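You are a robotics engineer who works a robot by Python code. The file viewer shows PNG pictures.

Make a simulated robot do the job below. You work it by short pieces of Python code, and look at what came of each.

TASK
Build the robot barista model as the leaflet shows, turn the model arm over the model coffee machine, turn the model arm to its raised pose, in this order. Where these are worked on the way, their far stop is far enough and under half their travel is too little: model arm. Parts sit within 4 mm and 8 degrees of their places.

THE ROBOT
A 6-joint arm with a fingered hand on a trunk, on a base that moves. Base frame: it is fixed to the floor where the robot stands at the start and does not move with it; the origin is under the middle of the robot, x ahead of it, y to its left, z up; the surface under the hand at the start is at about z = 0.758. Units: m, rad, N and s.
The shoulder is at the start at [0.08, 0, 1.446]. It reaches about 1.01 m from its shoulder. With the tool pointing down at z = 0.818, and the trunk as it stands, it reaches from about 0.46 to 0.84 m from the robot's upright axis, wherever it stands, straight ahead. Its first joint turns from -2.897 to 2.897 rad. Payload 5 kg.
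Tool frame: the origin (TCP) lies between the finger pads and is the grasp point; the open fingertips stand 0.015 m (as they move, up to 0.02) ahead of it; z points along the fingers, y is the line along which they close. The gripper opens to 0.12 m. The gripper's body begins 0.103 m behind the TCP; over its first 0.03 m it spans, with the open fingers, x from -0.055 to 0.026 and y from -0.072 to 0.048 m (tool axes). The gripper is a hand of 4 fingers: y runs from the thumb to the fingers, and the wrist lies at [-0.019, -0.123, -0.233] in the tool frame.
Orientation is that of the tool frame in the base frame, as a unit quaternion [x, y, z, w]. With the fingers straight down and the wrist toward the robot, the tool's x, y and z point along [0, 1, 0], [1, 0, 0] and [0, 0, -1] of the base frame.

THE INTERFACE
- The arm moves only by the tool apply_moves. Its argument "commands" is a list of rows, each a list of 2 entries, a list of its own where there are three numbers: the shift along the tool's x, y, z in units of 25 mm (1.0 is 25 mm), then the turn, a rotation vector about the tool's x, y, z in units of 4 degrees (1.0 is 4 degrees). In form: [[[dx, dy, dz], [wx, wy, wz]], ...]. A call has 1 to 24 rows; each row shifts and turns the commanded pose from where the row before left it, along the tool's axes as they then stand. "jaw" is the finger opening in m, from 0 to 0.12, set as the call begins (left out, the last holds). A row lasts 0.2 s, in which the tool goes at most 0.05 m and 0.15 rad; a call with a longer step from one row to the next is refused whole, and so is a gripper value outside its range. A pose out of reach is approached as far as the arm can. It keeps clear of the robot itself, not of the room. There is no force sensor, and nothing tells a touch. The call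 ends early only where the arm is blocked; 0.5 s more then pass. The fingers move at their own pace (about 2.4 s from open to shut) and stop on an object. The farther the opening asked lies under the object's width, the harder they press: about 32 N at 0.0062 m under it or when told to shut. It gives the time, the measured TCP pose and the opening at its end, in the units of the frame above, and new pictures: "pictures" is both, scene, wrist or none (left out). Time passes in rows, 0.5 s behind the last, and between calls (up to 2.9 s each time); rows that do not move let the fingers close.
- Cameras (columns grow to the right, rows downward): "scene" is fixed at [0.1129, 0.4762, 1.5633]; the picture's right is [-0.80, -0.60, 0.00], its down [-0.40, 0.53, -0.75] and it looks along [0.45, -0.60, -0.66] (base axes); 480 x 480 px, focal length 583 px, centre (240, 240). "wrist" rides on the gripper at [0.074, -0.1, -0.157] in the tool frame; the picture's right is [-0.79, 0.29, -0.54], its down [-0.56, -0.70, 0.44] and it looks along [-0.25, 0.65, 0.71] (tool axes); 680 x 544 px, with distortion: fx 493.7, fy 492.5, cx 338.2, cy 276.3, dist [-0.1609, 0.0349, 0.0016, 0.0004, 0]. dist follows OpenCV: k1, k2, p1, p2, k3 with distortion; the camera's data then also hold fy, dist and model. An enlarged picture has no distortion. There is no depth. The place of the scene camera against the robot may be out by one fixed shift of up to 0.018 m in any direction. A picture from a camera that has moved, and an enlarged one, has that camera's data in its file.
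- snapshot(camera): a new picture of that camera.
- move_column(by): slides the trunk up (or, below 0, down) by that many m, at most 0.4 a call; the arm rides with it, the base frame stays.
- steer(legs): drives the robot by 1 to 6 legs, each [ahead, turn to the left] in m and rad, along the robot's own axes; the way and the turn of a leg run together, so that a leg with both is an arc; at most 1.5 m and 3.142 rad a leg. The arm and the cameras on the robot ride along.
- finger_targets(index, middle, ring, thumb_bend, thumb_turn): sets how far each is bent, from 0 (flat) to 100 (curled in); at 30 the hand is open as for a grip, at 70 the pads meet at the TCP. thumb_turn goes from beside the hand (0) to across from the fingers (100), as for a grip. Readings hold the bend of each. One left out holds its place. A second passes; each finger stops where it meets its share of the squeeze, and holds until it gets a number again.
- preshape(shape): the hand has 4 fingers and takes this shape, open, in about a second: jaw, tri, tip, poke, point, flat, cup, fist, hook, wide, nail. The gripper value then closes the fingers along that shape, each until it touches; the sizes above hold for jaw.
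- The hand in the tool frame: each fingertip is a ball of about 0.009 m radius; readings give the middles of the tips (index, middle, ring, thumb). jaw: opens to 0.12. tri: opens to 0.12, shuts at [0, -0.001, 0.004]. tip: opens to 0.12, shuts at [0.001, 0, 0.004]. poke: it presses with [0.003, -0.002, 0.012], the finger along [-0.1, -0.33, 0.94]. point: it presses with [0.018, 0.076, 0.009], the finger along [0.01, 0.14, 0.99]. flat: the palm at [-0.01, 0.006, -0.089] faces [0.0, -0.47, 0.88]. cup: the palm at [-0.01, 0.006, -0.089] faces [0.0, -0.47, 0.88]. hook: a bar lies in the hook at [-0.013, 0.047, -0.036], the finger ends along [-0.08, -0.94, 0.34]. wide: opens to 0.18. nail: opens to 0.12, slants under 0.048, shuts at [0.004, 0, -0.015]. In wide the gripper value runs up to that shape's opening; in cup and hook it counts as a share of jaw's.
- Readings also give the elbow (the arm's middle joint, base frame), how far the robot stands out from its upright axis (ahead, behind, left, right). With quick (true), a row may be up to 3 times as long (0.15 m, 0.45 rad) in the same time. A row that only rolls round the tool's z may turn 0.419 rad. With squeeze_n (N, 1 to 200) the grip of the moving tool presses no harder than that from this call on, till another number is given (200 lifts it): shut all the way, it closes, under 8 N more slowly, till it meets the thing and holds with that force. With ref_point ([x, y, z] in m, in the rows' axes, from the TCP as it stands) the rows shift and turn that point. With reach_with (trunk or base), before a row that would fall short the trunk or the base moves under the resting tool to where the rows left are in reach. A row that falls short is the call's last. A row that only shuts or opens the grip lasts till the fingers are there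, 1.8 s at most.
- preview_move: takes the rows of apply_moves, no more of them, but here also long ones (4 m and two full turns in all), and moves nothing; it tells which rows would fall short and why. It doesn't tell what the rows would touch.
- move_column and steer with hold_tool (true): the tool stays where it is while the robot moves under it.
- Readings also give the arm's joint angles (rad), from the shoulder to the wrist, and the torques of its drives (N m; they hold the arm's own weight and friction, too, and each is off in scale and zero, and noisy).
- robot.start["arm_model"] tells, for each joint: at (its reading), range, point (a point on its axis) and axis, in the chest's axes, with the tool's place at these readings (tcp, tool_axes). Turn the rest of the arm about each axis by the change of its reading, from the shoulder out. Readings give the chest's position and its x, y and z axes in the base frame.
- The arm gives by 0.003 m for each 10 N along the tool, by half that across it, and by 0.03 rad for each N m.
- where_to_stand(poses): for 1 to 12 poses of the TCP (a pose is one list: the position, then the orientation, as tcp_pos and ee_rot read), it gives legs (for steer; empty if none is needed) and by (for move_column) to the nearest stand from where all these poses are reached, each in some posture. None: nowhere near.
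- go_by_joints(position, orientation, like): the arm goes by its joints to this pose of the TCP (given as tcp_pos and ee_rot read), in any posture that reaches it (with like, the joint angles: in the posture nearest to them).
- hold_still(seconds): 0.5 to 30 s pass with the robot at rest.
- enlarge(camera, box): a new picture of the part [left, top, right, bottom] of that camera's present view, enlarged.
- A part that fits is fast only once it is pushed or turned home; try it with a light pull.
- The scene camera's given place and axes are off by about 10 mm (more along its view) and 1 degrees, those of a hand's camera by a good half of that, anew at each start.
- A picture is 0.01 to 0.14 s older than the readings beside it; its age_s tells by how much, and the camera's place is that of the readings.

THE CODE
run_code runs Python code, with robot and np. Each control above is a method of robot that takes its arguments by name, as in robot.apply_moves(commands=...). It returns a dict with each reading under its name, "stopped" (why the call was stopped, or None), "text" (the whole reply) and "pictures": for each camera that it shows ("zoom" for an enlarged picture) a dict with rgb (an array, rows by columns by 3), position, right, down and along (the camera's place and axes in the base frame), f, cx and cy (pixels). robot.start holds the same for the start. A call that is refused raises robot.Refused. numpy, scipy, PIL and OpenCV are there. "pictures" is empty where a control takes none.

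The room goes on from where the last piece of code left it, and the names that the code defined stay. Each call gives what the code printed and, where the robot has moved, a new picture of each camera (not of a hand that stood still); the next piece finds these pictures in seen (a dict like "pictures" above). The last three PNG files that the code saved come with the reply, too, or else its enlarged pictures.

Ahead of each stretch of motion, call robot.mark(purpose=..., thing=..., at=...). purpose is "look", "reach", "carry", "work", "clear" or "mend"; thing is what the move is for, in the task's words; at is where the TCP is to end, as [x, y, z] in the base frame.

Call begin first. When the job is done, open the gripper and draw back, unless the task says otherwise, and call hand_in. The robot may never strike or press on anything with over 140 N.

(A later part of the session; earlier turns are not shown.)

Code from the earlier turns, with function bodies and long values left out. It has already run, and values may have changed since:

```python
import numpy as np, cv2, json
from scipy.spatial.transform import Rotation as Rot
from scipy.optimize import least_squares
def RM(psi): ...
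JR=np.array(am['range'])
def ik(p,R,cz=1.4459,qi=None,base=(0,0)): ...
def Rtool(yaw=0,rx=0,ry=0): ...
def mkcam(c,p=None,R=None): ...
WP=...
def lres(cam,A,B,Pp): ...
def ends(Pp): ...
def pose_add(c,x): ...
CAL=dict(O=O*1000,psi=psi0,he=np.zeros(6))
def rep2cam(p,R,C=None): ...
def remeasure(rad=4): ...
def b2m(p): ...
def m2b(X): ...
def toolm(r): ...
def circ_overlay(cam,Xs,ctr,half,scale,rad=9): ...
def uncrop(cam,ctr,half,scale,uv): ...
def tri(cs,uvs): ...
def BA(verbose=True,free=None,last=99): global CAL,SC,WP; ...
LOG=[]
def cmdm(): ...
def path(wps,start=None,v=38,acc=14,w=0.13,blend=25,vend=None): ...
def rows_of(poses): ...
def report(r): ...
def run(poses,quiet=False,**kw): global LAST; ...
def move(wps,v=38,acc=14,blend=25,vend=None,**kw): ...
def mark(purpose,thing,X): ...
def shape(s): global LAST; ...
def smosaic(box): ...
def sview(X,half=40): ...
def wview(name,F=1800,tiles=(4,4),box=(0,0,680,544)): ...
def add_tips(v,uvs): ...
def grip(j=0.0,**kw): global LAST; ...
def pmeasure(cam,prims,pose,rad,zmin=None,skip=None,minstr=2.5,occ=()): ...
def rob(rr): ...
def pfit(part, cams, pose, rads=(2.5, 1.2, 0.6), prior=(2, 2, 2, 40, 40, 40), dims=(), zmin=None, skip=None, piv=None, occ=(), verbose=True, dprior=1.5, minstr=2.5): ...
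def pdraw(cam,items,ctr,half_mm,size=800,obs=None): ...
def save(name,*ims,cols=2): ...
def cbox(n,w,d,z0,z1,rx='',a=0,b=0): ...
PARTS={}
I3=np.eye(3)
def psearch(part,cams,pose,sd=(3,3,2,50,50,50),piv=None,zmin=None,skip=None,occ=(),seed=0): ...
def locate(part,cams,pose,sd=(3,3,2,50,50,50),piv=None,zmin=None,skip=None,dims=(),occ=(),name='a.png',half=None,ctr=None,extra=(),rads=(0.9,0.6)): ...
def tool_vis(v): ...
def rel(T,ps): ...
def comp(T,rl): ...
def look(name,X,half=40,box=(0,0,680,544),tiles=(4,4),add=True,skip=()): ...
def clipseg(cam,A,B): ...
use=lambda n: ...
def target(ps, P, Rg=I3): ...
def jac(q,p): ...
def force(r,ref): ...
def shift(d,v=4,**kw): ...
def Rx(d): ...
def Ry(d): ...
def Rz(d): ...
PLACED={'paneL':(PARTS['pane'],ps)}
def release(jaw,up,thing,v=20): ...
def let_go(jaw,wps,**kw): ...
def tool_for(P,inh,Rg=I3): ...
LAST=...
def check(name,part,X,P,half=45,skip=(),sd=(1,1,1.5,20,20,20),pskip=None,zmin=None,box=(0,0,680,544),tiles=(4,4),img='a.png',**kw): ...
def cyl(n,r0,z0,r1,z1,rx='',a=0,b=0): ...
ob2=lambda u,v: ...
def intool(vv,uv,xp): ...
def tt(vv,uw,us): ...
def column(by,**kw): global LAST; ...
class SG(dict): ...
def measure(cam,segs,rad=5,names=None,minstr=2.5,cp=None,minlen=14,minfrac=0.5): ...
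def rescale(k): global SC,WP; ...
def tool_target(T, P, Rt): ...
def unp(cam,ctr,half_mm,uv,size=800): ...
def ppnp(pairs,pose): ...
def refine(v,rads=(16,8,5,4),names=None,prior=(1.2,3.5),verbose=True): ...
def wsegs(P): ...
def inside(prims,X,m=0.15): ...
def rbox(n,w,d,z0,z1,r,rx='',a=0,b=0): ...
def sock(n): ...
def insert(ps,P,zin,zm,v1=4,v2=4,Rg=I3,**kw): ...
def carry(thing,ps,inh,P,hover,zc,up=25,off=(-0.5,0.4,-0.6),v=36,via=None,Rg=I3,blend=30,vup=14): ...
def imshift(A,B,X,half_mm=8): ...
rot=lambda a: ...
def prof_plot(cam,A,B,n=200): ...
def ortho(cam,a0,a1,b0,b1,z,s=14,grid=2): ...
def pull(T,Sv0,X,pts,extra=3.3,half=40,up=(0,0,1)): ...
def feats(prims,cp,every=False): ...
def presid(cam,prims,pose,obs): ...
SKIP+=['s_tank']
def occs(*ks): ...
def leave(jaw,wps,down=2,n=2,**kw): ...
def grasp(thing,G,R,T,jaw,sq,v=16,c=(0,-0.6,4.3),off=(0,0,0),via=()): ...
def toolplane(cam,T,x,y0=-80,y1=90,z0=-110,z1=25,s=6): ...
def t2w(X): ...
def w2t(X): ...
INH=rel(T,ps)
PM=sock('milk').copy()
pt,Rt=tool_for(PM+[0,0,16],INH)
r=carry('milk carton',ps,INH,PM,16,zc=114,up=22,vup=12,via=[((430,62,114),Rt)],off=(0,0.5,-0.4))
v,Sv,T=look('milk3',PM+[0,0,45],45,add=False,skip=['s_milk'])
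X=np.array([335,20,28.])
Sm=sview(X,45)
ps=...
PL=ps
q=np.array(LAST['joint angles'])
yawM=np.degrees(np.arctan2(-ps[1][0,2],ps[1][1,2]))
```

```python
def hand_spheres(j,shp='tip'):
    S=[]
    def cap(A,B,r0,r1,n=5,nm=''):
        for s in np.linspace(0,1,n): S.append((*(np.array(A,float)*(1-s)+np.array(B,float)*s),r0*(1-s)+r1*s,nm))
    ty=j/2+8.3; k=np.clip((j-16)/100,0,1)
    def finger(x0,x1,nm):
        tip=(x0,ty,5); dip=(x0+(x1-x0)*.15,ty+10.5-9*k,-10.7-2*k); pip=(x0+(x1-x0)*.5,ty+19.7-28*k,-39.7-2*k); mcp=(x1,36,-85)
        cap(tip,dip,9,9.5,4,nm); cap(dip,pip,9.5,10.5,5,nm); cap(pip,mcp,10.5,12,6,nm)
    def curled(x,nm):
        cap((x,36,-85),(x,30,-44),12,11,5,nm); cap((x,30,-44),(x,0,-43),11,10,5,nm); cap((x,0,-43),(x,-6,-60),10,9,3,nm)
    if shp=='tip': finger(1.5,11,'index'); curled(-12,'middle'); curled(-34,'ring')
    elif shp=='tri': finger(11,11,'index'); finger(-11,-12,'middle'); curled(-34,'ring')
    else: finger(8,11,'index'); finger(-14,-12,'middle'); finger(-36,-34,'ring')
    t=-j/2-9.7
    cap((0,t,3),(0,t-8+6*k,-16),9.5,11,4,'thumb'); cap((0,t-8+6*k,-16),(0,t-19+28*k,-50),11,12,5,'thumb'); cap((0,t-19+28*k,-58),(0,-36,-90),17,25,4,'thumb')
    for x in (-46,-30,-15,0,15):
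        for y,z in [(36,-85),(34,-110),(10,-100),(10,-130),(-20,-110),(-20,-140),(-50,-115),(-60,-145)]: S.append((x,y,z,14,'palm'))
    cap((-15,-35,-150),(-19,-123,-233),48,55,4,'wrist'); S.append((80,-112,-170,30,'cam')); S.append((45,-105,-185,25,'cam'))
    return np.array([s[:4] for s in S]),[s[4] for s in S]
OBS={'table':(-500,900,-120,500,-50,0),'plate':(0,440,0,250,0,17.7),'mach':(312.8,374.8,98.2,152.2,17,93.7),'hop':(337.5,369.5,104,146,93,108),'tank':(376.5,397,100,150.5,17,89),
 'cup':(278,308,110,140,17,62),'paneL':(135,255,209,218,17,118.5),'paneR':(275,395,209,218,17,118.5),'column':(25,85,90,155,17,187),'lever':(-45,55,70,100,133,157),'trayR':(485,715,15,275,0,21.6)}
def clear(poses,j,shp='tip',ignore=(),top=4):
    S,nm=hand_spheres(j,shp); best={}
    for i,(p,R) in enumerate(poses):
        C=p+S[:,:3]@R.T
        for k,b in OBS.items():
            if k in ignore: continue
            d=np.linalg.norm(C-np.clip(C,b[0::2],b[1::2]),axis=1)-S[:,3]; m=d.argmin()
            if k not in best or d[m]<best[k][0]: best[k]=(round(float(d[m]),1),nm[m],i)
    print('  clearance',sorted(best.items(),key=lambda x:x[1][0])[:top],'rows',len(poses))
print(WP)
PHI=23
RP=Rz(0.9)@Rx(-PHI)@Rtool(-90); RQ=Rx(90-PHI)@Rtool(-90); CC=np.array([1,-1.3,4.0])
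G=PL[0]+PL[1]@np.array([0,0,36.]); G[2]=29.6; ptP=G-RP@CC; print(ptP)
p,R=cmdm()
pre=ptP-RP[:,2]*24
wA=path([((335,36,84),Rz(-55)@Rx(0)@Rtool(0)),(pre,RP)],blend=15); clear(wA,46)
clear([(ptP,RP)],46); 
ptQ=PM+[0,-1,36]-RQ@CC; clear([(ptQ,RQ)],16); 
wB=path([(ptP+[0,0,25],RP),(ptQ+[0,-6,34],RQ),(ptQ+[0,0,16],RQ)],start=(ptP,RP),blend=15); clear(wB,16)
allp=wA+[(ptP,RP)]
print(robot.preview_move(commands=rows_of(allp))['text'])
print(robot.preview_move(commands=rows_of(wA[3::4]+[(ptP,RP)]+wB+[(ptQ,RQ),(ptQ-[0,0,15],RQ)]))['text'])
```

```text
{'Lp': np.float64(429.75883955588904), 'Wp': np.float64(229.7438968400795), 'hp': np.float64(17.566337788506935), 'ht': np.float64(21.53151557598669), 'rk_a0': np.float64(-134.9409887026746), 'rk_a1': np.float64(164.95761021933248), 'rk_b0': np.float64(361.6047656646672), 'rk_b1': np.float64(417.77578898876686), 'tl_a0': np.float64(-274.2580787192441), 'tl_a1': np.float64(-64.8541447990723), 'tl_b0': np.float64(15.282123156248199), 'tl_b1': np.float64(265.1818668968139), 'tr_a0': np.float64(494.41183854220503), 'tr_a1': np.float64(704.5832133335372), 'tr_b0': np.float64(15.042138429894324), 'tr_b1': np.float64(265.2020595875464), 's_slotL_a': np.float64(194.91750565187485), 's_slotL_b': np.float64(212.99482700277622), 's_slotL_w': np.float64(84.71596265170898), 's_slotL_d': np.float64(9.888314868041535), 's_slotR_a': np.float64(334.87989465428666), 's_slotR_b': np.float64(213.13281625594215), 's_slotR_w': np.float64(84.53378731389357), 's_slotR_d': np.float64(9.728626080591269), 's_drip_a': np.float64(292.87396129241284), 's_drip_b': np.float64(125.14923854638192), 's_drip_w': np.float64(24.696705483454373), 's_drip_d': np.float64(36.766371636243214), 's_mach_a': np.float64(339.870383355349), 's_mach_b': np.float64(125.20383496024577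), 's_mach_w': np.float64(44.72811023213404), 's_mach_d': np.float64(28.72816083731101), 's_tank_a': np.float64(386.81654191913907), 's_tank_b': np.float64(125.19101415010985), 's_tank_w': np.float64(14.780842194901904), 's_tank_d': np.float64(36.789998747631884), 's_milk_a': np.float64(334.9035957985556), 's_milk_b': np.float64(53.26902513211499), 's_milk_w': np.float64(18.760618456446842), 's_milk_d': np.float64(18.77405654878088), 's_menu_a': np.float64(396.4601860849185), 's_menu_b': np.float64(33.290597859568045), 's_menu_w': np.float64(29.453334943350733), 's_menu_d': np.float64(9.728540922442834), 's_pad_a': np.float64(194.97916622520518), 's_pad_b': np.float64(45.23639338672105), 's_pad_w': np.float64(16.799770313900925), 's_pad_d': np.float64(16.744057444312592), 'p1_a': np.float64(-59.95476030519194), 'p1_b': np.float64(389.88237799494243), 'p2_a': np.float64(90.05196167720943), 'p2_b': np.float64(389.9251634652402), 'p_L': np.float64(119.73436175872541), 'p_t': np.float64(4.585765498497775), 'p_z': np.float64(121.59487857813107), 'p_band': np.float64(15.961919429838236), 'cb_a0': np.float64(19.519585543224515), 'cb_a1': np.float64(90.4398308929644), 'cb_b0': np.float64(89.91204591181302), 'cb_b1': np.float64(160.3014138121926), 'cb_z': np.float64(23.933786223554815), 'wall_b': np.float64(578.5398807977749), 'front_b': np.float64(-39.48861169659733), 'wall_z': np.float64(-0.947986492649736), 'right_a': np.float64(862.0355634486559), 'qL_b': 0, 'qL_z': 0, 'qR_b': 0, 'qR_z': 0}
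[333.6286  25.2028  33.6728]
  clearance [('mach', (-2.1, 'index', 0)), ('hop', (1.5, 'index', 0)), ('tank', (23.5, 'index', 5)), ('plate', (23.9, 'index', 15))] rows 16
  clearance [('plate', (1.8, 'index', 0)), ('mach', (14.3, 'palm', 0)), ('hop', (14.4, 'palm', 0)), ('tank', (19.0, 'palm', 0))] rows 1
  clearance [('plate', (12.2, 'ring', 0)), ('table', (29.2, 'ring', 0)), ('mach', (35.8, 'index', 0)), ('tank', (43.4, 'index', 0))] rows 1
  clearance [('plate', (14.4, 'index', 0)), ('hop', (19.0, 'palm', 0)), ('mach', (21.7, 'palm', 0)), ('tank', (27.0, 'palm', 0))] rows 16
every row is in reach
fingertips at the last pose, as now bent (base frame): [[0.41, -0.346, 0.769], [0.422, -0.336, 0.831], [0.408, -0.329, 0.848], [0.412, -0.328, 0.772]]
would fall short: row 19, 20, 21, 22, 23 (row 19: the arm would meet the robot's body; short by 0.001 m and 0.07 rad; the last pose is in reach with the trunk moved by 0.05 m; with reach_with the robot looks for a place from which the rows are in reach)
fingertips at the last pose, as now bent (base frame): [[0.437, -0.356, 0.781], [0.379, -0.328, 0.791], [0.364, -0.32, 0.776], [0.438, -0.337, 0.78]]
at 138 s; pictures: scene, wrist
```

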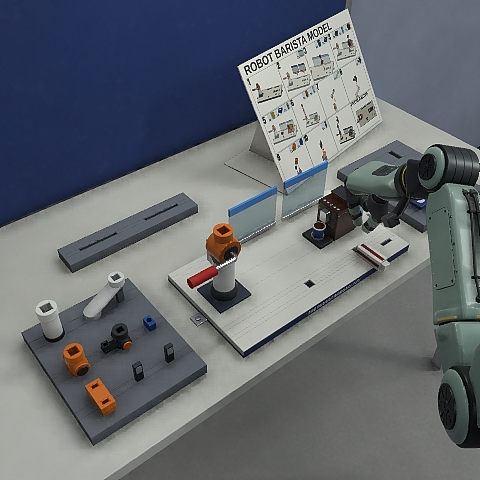

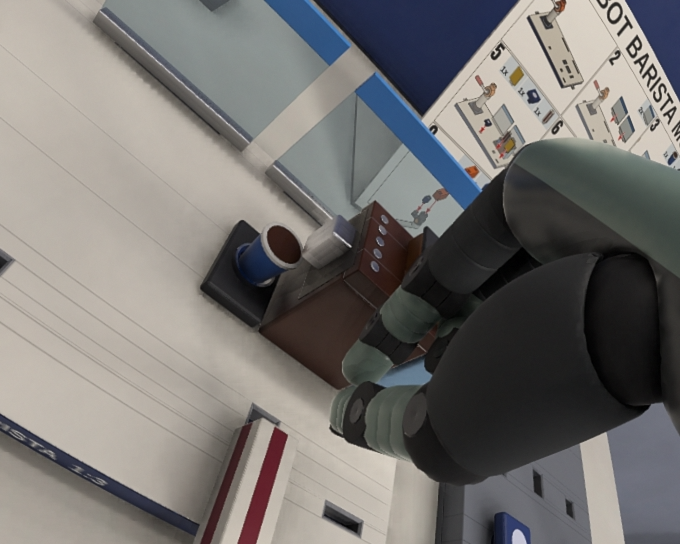

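```python
for PHI in (23,26,28):
    RP=Rz(0.9)@Rx(-PHI)@Rtool(-90); RQ=Rx(90-PHI)@Rtool(-90); ptP=G-RP@CC; ptQ=PM+[0,-1,36]-RQ@CC
    clear([(ptP,RP)],46)
    for dz in (0,40,60,80):
        D=np.array([0,0,dz])
        ws=[(pre-D,RP),(ptP-D,RP)]+[(a-D,b) for a,b in path([(ptP+[0,0,25],RP),(ptQ+[0,-6,34],RQ),(ptQ+[0,0,16],RQ)],start=(ptP,RP),blend=15)]+[(ptQ-D,RQ),(ptQ-D-[0,0,18],RQ),(ptQ-D+[0,-45,30],RQ)]
        qq,e=ik(m2b(ptQ),RM(CAL['psi'])@RQ,1.3008+dz/1000,np.array([0.78,-0.33,0,1.9,-0.4,-0.4,1.7]))
        print(PHI,dz,qq.round(2),robot.preview_move(commands=rows_of(ws))['text'].split('\n')[0][:150])
```

```text
clearance [('plate', (1.8, 'index', 0)), ('mach', (14.3, 'palm', 0)), ('hop', (14.4, 'palm', 0)), ('tank', (19.0, 'palm', 0))] rows 1
23 0 [ 0.8  -0.34  0.    1.92 -0.4  -0.35  1.75] would fall short: row 16, 17, 18, 19, 20, 21 (row 16: the arm would meet the robot's body; short by 0.001 m and 0.07 rad; the last pose is in reach wi
23 40 [ 0.8  -0.32  0.    1.79 -0.57 -0.25  1.92] would fall short: row 16, 17, 18, 19, 20, 21 (row 16: the arm would meet the robot's body; short by 0.002 m and 0.087 rad; the last pose is in reach w
23 60 [ 0.8  -0.31  0.    1.72 -0.72 -0.21  2.08] would fall short: row 16, 17, 18, 21 (row 16: the arm would meet the robot's body; short by 0.001 m and 0.07 rad; the last pose is in reach with the t
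23 80 [ 0.8  -0.3   0.    1.65 -0.95 -0.17  2.3 ] would fall short: row 21 (row 21: the arm would meet the robot's body; short by 0.038 m and 0.0 rad; the last pose is in reach with the trunk moved by
  clearance [('plate', (1.8, 'index', 0)), ('hop', (8.9, 'palm', 0)), ('mach', (9.6, 'palm', 0)), ('tank', (14.5, 'palm', 0))] rows 1
26 0 [ 0.79 -0.33  0.    1.95 -0.37 -0.43  1.69] would fall short: row 17, 18, 19, 20, 21 (row 17: the arm would meet the robot's body; short by 0.004 m and 0.105 rad; the last pose is in reach with 
26 40 [ 0.79 -0.32  0.    1.82 -0.49 -0.33  1.81] would fall short: row 17, 18, 19, 20, 21 (row 17: the arm would meet the robot's body; short by 0.004 m and 0.122 rad; the last pose is in reach with 
26 60 [ 0.79 -0.31  0.    1.75 -0.59 -0.28  1.91] would fall short: row 17, 21 (row 17: the arm would meet the robot's body; short by 0.003 m and 0.105 rad; the last pose is in reach with the trunk mo
26 80 [ 0.79 -0.3   0.    1.68 -0.72 -0.23  2.05] would fall short: row 21 (row 21: the arm would meet the robot's body; short by 0.041 m and 0.0 rad; the last pose is in reach with the trunk moved by
  clearance [('plate', (1.8, 'index', 0)), ('hop', (5.4, 'palm', 0)), ('mach', (6.5, 'palm', 0)), ('tank', (11.5, 'palm', 0))] rows 1
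28 0 [ 0.78 -0.33  0.    1.97 -0.36 -0.48  1.65] would fall short: row 17, 18, 19, 20, 21 (row 17: the arm would meet the robot's body; short by 0.002 m and 0.07 rad; the last pose is in reach with t
28 40 [ 0.78 -0.32  0.    1.84 -0.46 -0.38  1.76] would fall short: row 17, 18, 19, 21 (row 17: the arm would meet the robot's body; short by 0.003 m and 0.087 rad; the last pose is in reach with the 
28 60 [ 0.78 -0.31  0.    1.77 -0.54 -0.33  1.84] would fall short: row 17, 21 (row 17: the arm would meet the robot's body; short by 0.002 m and 0.052 rad; the last pose is in reach with the trunk mo
28 80 [ 0.78 -0.3   0.    1.71 -0.64 -0.28  1.95] would fall short: row 21 (row 21: the arm would meet the robot's body; short by 0.043 m and 0.0 rad; the last pose is in reach with the trunk moved by
at 138 s; pictures: scene, wrist
```

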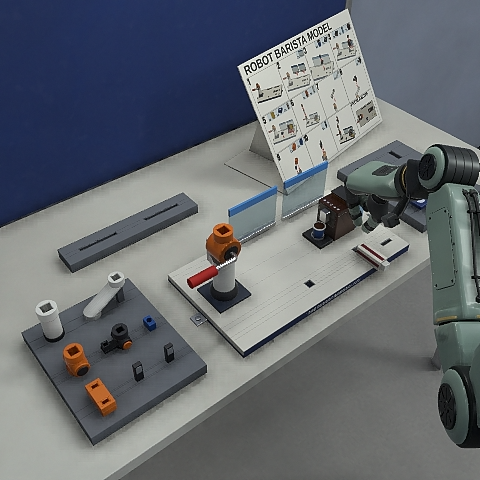

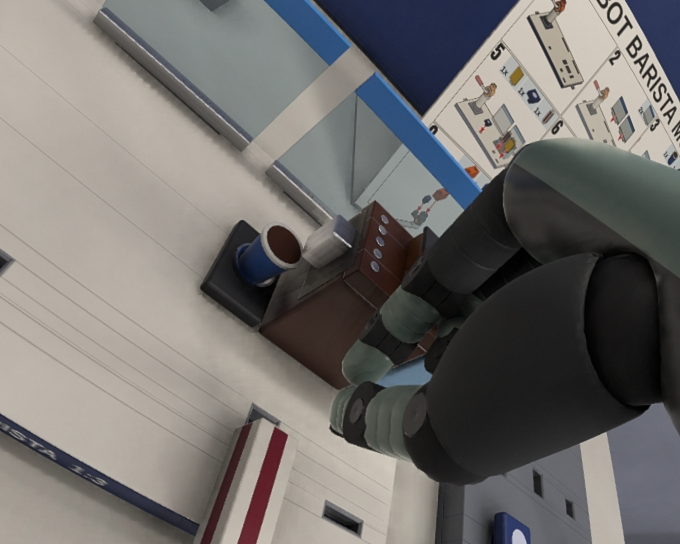

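```python
PHI=26
RP=Rz(0.9)@Rx(-PHI)@Rtool(-90); RQ=Rx(90-PHI)@Rtool(-90); ptP=G-RP@CC; ptQ=PM+[0,-1,36]-RQ@CC
pre=ptP+[0,0,27]
p,R=cmdm()
wA=path([((336,34,86),Rz(-25)@Rtool(0,-4,0)@I3),(pre,RP)],blend=12)
for i,w_ in enumerate(wA[:6]): clear([w_],min(46,10*(i+2)),top=2)
clear(wA[5:],46)
mark('mend','milk carton',ptP)
run(wA,jaw=0.046)
column(0.10,hold_tool=True)
ps,T,v,Sv=check('milk4',PARTS['milk'],(335,20,35),PL,half=45,sd=(1,1,0.5,5,5,10),piv=(0,0,28),skip=['s_milk'])
```

```text
clearance [('mach', (8.2, 'index', 0)), ('hop', (11.7, 'index', 0))] rows 1
  clearance [('mach', (9.0, 'index', 0)), ('hop', (12.2, 'index', 0))] rows 1
  clearance [('mach', (9.7, 'index', 0)), ('hop', (13.3, 'index', 0))] rows 1
  clearance [('mach', (11.2, 'index', 0)), ('hop', (14.9, 'index', 0))] rows 1
  clearance [('mach', (15.0, 'index', 0)), ('hop', (18.0, 'index', 0))] rows 1
  clearance [('mach', (18.6, 'index', 0)), ('hop', (20.9, 'index', 0))] rows 1
  clearance [('mach', (18.6, 'index', 0)), ('hop', (20.9, 'index', 0)), ('plate', (28.8, 'index', 10)), ('tank', (28.9, 'index', 0))] rows 11
t=141.7 stop=None tcp=[334.9  26.   60.4] err=[ 1.3  0.6 -0.3] rerr=[ 5.  0. 13.] open=43.3 chest=1.3008 q=[0.496, 0.335, 0.0, 1.616, -0.836, -2.012, 0.794]
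   tips [[0.4, 31.8, 4.0], [-13.0, -3.9, -55.9], [-32.8, -7.8, -64.6], [0.1, -33.1, 3.5]] tq [0.47, 18.81, -0.36, 8.47, -1.48, 0.3, -0.03]
t=143.7 stop=None tcp=[333.9  26.1  59.9] err=[ 0.2  0.6 -0.8] rerr=[ 5.  3. 15.] open=43.3 chest=1.3991 q=[0.496, 0.302, 0.0, 1.375, -0.764, -1.819, 1.002]
   tips [[0.4, 31.8, 4.0], [-13.0, -3.9, -55.9], [-32.8, -7.8, -64.6], [0.1, -33.1, 3.5]] tq [0.01, 17.37, -0.34, 8.79, -1.63, -0.1, 0.07]
milk4 n 18 med 0.42 bad {'plateT.f#0': 3.6, 'plateT.f#1': 1.9, 'trT.f#1': 1.5, 'trB.l#2': -3.6, 's_menu.f': -2.5} dp [-1.78  2.33  0.62] dr [-7.4  1.1 -4.6] sd [0.21 0.3  0.24 0.51 0.41 0.53]
  tool vis [332.15  27.51  61.74] vs cmd [-1.48  2.09  1.1 ] [-2.   6.6 12.4]
  search [-0.1  0.1 -0.2  0.7  2.2 -5. ] score 0.14
  n 0 med mm None bad {}
  n 13 med mm 0.06 bad {'capT.0': -0.7, 'capT.1': -0.6, 'capT.4': 0.5}
  pose [332.88 -11.26  27.35] rot deg [-88.84  -0.57   1.23] sd [0.21 0.27 0.25] [0.12 0.2  0.15] {}
at 144 s; pictures: scene, wrist, a.png
```

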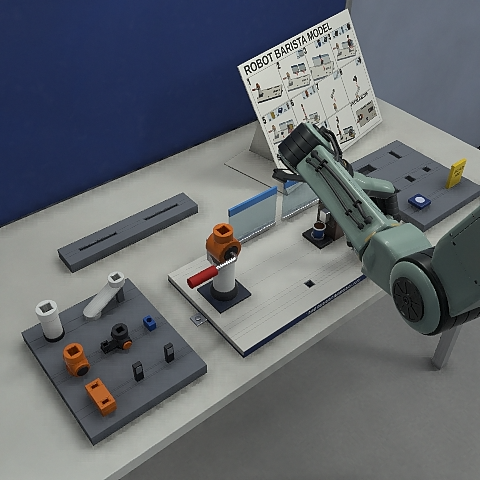

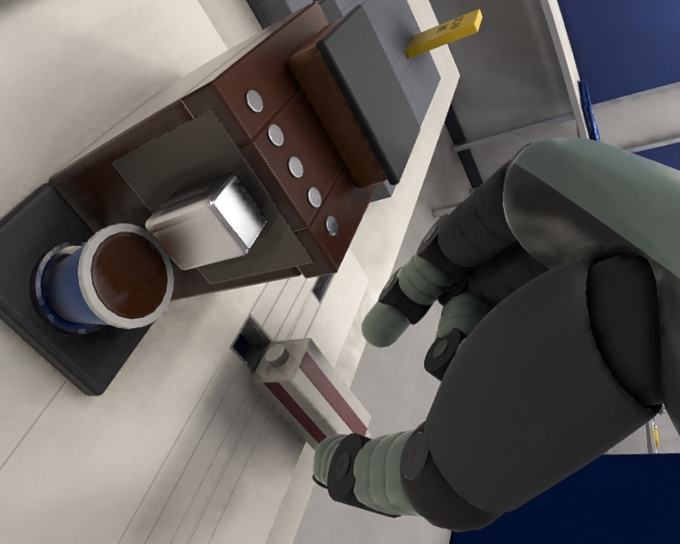

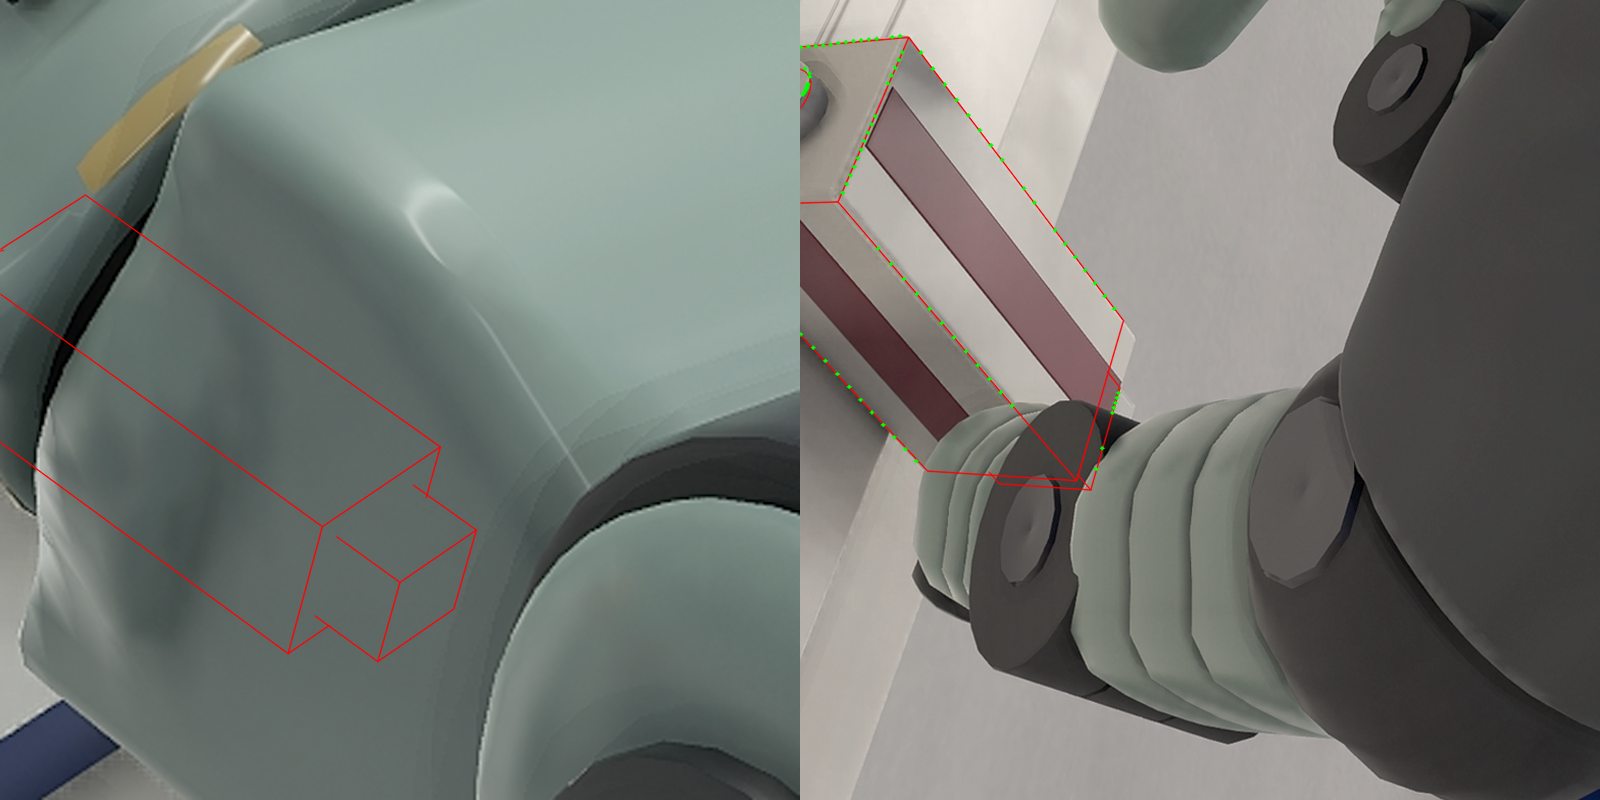

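```python
def camfit(v,items,rads=(2.0,1.0,0.6),prior=(1.2,3.5),land=True):
    # refit the wrist camera to placed parts (+ plate landmarks)
    c0=mkcam(v['cam'],*rep2cam(*v['rep'])); c=c0; sg=wsegs(WP); okn=lambda n:use(n) and not any(n.startswith(x) for x in SKIP+list(v.get('skip',())))
    for rad in rads:
        D=[]
        for part,pose,sk in items:
            pr=part['f'](part['d']); k=c.f/np.linalg.norm(pose[0]-c.p); D.append((pr,pose,k,pmeasure(c,pr,pose,max(2.5,rad*k),None,sk)))
        ob_=measure(c,sg,rad*7,okn) if land else {}
        def f(x):
            cc=pose_add(c,x); r=[(cc.p-c0.p)/prior[0],Rot.from_matrix(cc.R@c0.R.T).as_rotvec()*1000/prior[1]]
            for pr,pose,k,o in D:
                for n,rr in presid(cc,pr,pose,o).items(): r.append(rob(rr/(k*max(0.15,rad/5)))*o[n][3]*np.sqrt(2/len(rr)))
            for n,Pp in ob_.items():
                rr=lres(cc,*sg[n],Pp); r.append(rob(rr/max(0.8,rad))*np.sqrt(2/len(rr)))
            return np.concatenate(r)
        s=least_squares(f,np.zeros(6),max_nfev=30); c=pose_add(c,s.x)
    v['cam']=c; T=tool_vis(v); pc,Rc_=cmdm()
    print('  camfit dp',(c.p-c0.p).round(2),'dr',(Rot.from_matrix(c.R@c0.R.T).as_rotvec()*1000).round(1),'tool',T[0].round(2),'vs cmd',(T[0]-pc).round(2),[ (len(o),np.round(np.median([abs(rr.mean())/k for rr in presid(c,pr,pose,o).values()]),2)) for pr,pose,k,o in D if o],len(ob_),np.round(np.median([abs(lres(c,*sg[n],Pp).mean()) for n,Pp in ob_.items()]),2) if ob_ else None)
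    return T
PLACED['mach']=(PARTS['mach'],(np.array([343.75,125.2,17.7]),I3))
T=camfit(v,[(*PLACED['mach'],'peg|sock'),(*PLACED['drip'],'peg'),(PARTS['milk'],PL,'peg|cap')])
c=v['cam']
save('a.png',pdraw(c,[PLACED['mach'],PLACED['drip'],(PARTS['milk'],PL)],(315,110,50),70),pdraw(c,[(PARTS['milk'],PL)],(335,25,30),45))
```

```text
  camfit dp [-0.45 -0.65 -1.52] dr [-3.7 -2.6 -2.7] tool [334.11  25.1   59.48] vs cmd [ 0.49 -0.31 -1.15] [(9, np.float64(0.14)), (11, np.float64(0.03)), (7, np.float64(0.16))] 18 1.33
at 144 s; pictures: a.png
```

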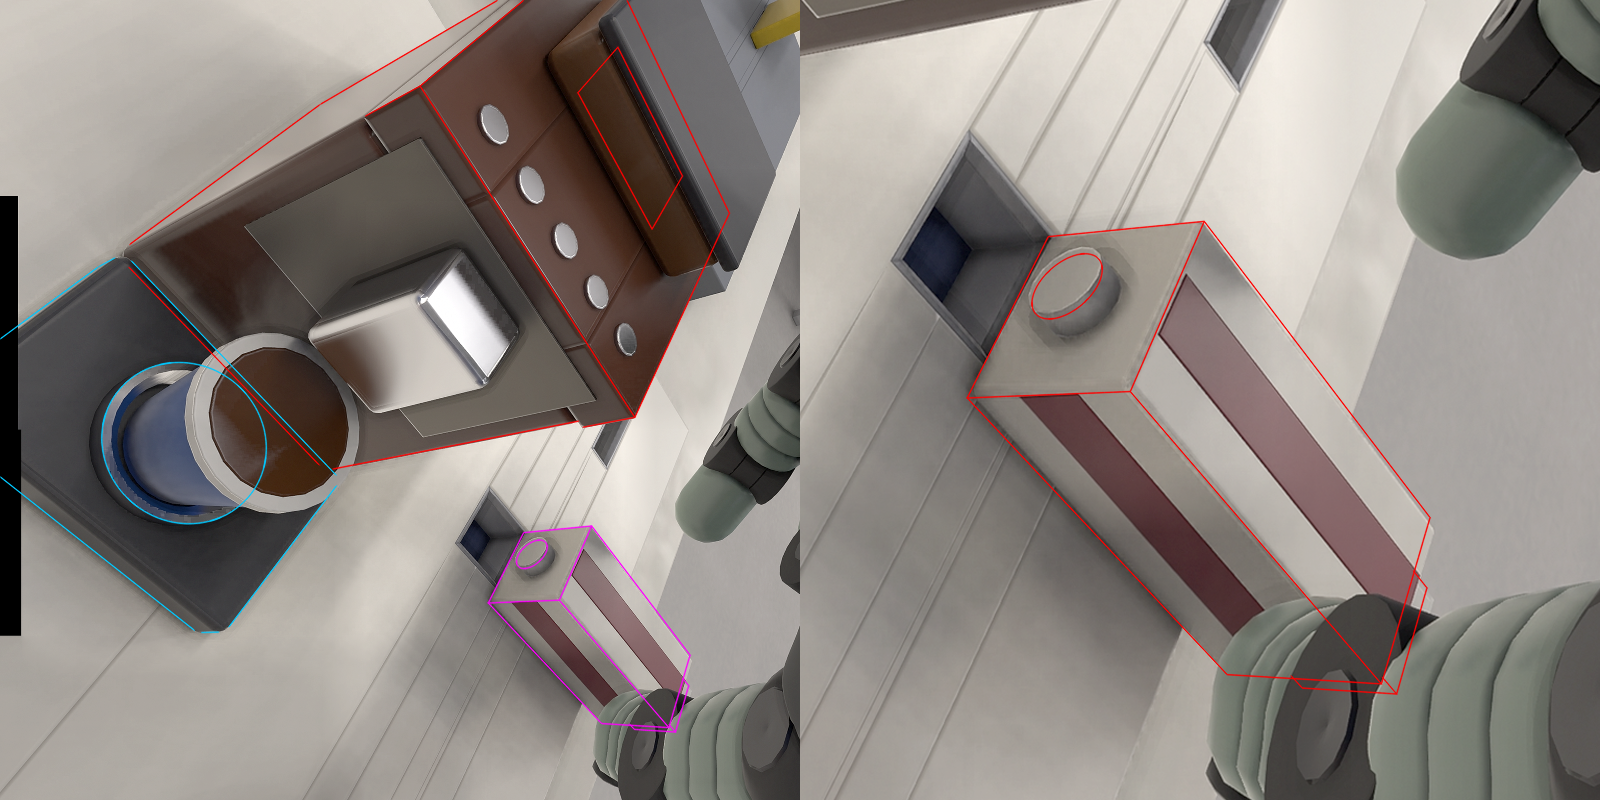

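```python
T=camfit(v,[(*PLACED['mach'],'peg|sock'),(*PLACED['drip'],'peg')])
ps=locate(PARTS['milk'],[Sm,v['cam']],(np.array([332.6,-11.8,28.65]),Rz(0.9)@Rx(-90)),sd=(1,1,0.15,1,1,15),piv=(0,0,28),dims=('h',),name='b.png')
G=ps[0]+ps[1]@np.array([0,0,35.]); G[2]=29.0
yawM=np.degrees(np.arctan2(-ps[1][0,2],ps[1][1,2])); RP=Rz(yawM)@Rx(-PHI)@Rtool(-90); print(G,yawM)
pt,Rt=tool_target(T,G-RP@CC,RP); mark('mend','milk carton',pt)
move([(pt,Rt)],v=14,jaw=0.036)
v=wview('milk5'); v['skip']=['s_milk']; T=camfit(v,[(*PLACED['mach'],'peg|sock'),(*PLACED['drip'],'peg')])
ps=locate(PARTS['milk'],[Sm,v['cam']],ps,sd=(1,1,0.15,1,1,15),piv=(0,0,28),ctr=np.array([0,30,0]))
print([(ps[1].T@(T[0]+T[1]@np.array(LAST['fingertips'][i])*1000-ps[0])).round(1) for i in (0,3)])
```

```text
camfit dp [-0.44 -0.59 -1.45] dr [-4.  -2.4 -3. ] tool [334.06  25.1   59.56] vs cmd [ 0.43 -0.31 -1.07] [(9, np.float64(0.14)), (11, np.float64(0.02))] 19 1.13
  search [  0.1   0.   -0.1   0.2  -0.1 -12.9] score 0.29
  n 17 med mm 0.3 bad {'bodyB.r': 0.6, 'bodyB.b': 0.4, 'bodyV.bl': -0.4, 'pegB.f': -0.8, 'pegB.r': 0.5, 'pegB.b': 0.6, 'pegB.l': -0.4}
  n 15 med mm 0.16 bad {'bodyB.f': -0.6, 'bodyV.fr': 0.5, 'capT.5': -0.4}
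  pose [332.52 -11.04  28.5 ] rot deg [-89.98  -0.26   0.24] sd [0.07 0.07 0.07] [0.06 0.06 0.12] {'h': (55.87, 0.09)}
[332.329   23.9624  29.    ] 0.31416636961318756
t=144.8 stop=None tcp=[333.8  26.2  33.3] err=[ 0.6  1.  -0.8] rerr=[ 8.  1. 17.] open=37.4 chest=1.399 q=[0.497, 0.312, 0.0, 1.281, -0.752, -1.772, 1.079]
   tips [[-0.4, 26.9, 4.7], [-13.0, -3.9, -55.9], [-33.2, -7.7, -66.2], [0.5, -27.3, 3.2]] tq [-0.02, 18.38, -0.76, 8.62, -1.58, -0.27, 0.12]
  camfit dp [-1.62 -0.32 -0.72] dr [-3.1 -3.4  0.6] tool [334.22  24.81  33.15] vs cmd [ 1.03 -0.32 -0.95] [(8, np.float64(0.05)), (11, np.float64(0.04))] 6 0.44
  search [ 0.1 -0.  -0.1  0.   0.1 -0.8] score 0.24
  n 17 med mm 0.29 bad {'bodyB.r': 0.6, 'bodyB.b': 0.4, 'pegB.f': -0.5, 'pegB.r': 0.5, 'pegB.b': 0.6, 'pegB.l': -0.4}
  n 13 med mm 0.17 bad {'bodyV.fr': 0.4, 'bodyV.bl': -0.4}
  pose [332.59 -11.    28.38] rot deg [-89.94  -0.15   0.12] sd [0.07 0.07 0.06] [0.06 0.06 0.13] {}
[array([28.7, -0.7, 33.5]), array([-25.5,  -1.6,  34.7])]
at 145 s; pictures: scene, wrist, b.png, a.png
```

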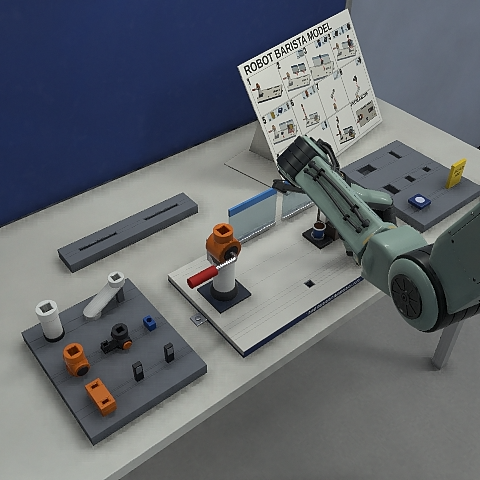

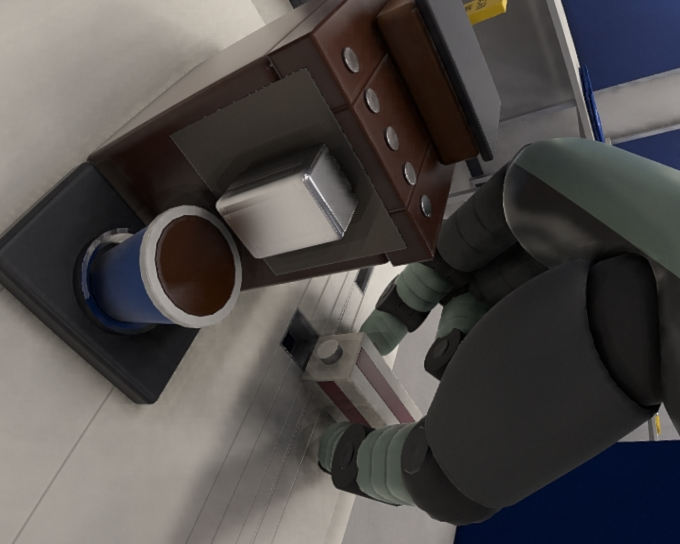

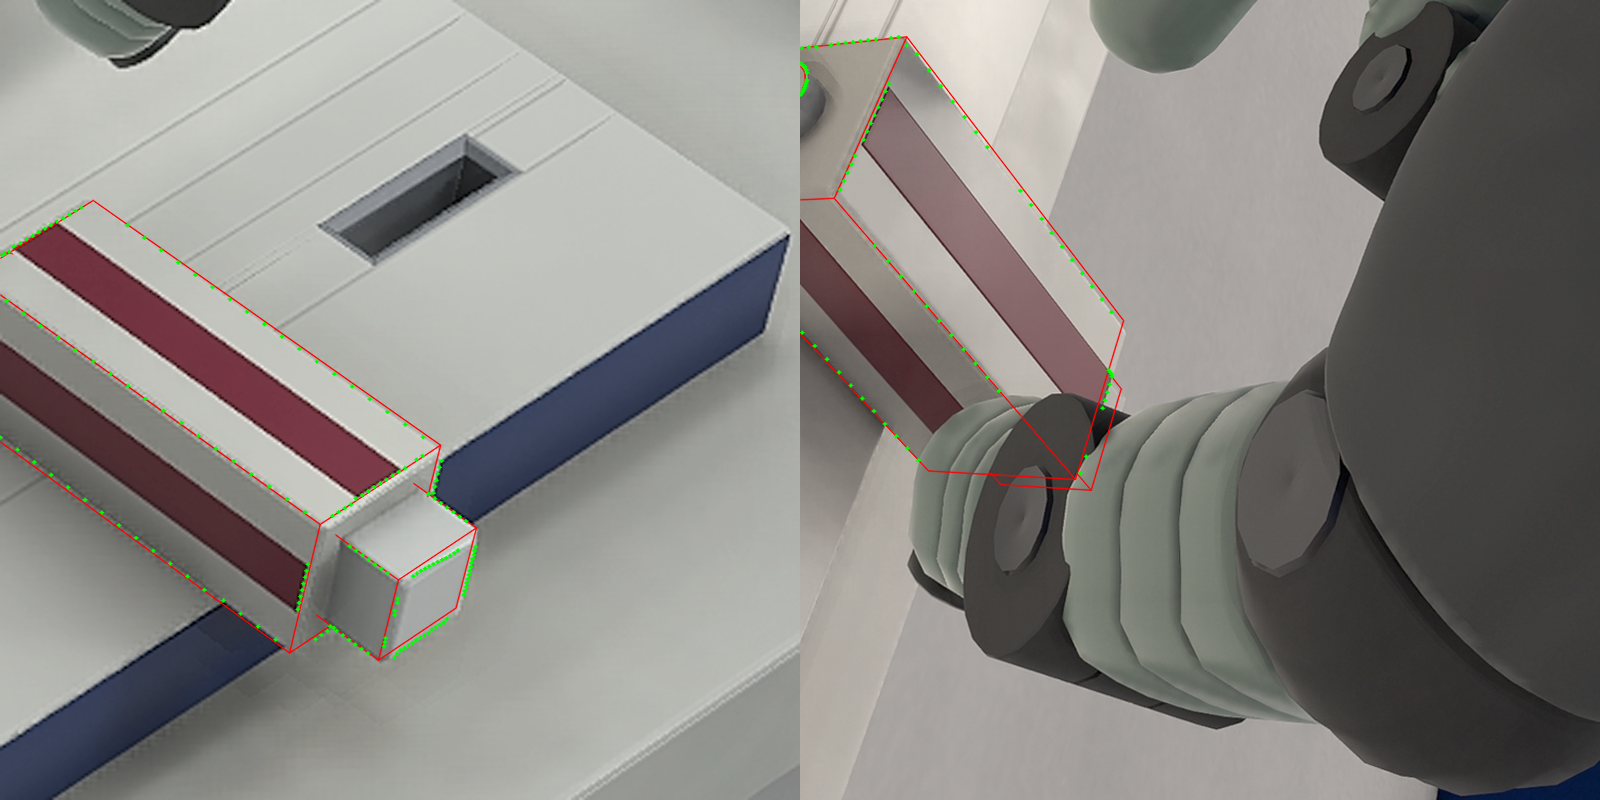

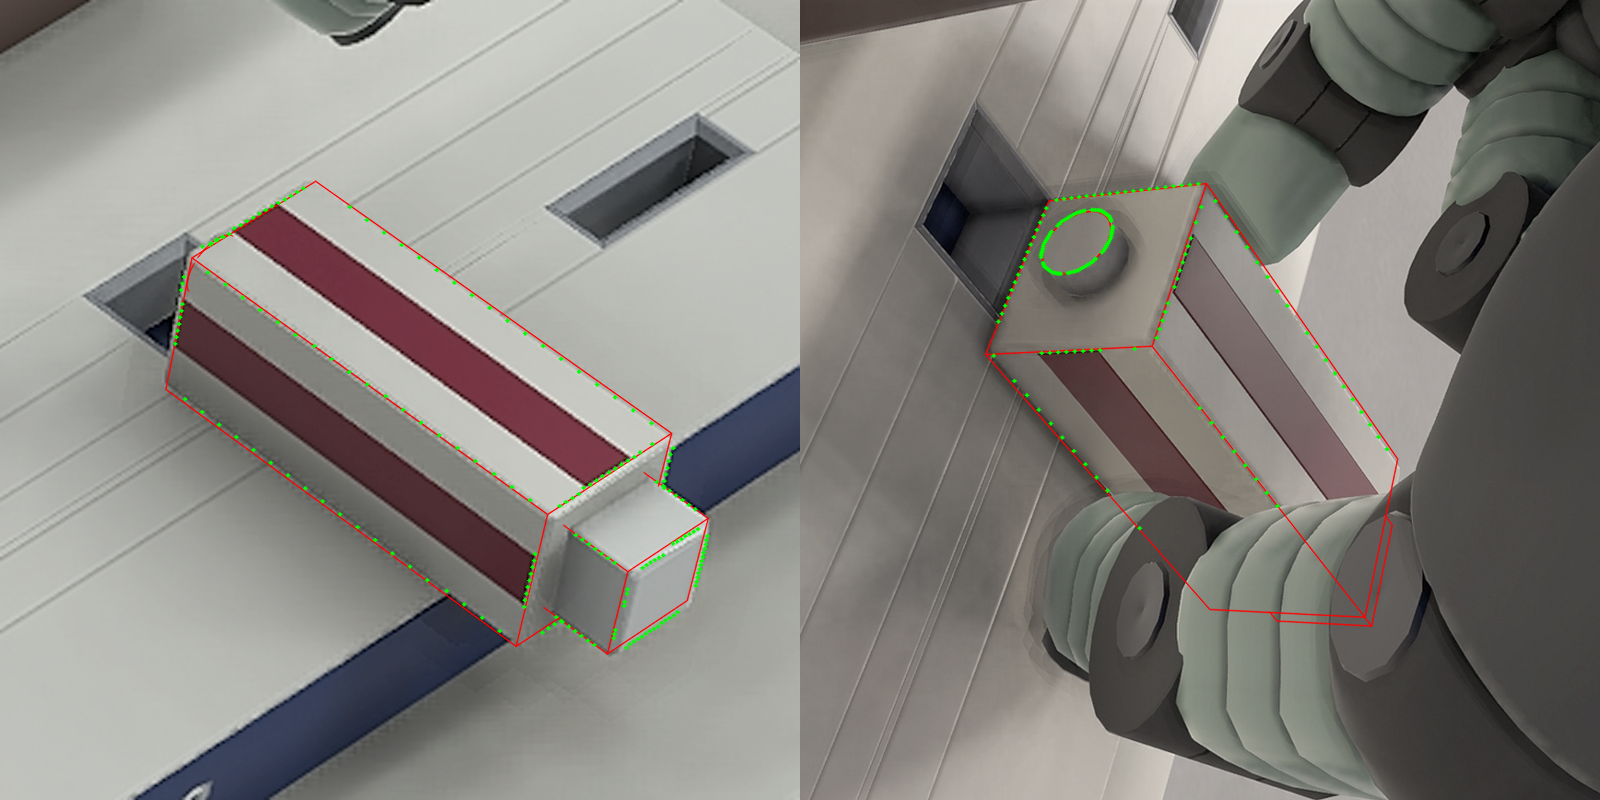

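```python
r=grip(0.0,squeeze_n=16)
PARTS['milk']['f']=lambda D:[cbox('body',D['w'],D['w'],0,D['h']),cbox('sa',D['sw'],D['so'],D['s0'],D['h']-D['s0']),cbox('sb',D['so'],D['sw'],D['s0'],D['h']-D['s0']),cyl('cap',D['rc'],D['h'],D['rc'],D['hc'],'T'),cbox('peg',D['pw'],D['pd'],-D['ph'],0,'B|V')]
PARTS['milk']['d'].update(w=21.5,h=57.7,sw=8,so=22.2,s0=1,hc=61.5,ph=10,pw=13.8,pd=13.8)
psl=locate(PARTS['milk'],[Sm,v['cam']],(ps[0]+[0,-1,0],ps[1]),sd=(0.5,0.7,0.3,3,3,10),piv=(0,0,28),ctr=np.array([0,30,0]),dims=('w','h','sw','so','s0','hc','ph'),name='b.png')
v=wview('milk6'); v['skip']=['s_milk']; T=camfit(v,[(*PLACED['mach'],'peg|sock'),(*PLACED['drip'],'peg')])
ps=locate(PARTS['milk'],[v['cam']],psl,sd=(1,0.5,0.5,10,30,30),piv=(0,0,35),ctr=np.array([0,30,0]))
print([(ps[1].T@(T[0]+T[1]@np.array(LAST['fingertips'][i])*1000-ps[0])).round(1) for i in (0,3)])
INH=rel(T,ps)
```

```text
t=146.7 stop=None tcp=[333.2  24.7  33.8] err=[-0.  -0.5 -0.3] rerr=[ 8.  1. 17.] open=21.9 chest=1.399 q=[0.496, 0.311, 0.0, 1.283, -0.752, -1.773, 1.079]
   tips [[1.5, 17.0, 4.6], [-11.0, -3.8, -64.2], [-32.7, -8.2, -73.4], [0.2, -20.0, 3.0]] tq [0.33, 18.09, 0.07, 9.0, -1.61, -0.04, 0.06]
  search [-0.  -0.   0.1  1.2 -0.7 -5. ] score 0.43
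  n 25 med mm 0.12 bad {'saB.f': 0.4, 'sbB.l': 0.4, 'pegB.l': -0.7}
  n 21 med mm 0.07 bad {}
  pose [332.47 -11.81  28.43] rot deg [-89.83  -0.15   0.  ] sd [0.09 0.14 0.09] [0.13 0.13 0.15] {'w': (21.33, 0.07), 'h': (57.24, 0.18), 'sw': (8.05, 0.1), 'so': (22.17, 0.07), 's0': (0.55, 0.1), 'hc': (61.55, 0.18), 'ph': (9.8, 0.17)}
  camfit dp [ 0.98 -0.62 -0.12] dr [-0.1  6.7 -1. ] tool [333.51  25.01  33.36] vs cmd [ 0.32 -0.12 -0.75] [(7, np.float64(0.06)), (11, np.float64(0.03))] 5 0.16
  search [ 0.3  0.2 -0.1  7.  25.6 27.9] score 0.29
  n 18 med mm 0.08 bad {}
  pose [333.83 -11.32  27.89] rot deg [-89.08  -0.55   2.54] sd [0.22 0.22 0.23] [0.2  0.34 0.21] {}
[array([17.9, -0.4, 35.2]), array([-19.2,  -1.8,  35.8])]
at 147 s; pictures: scene, wrist, b.png, a.png
```

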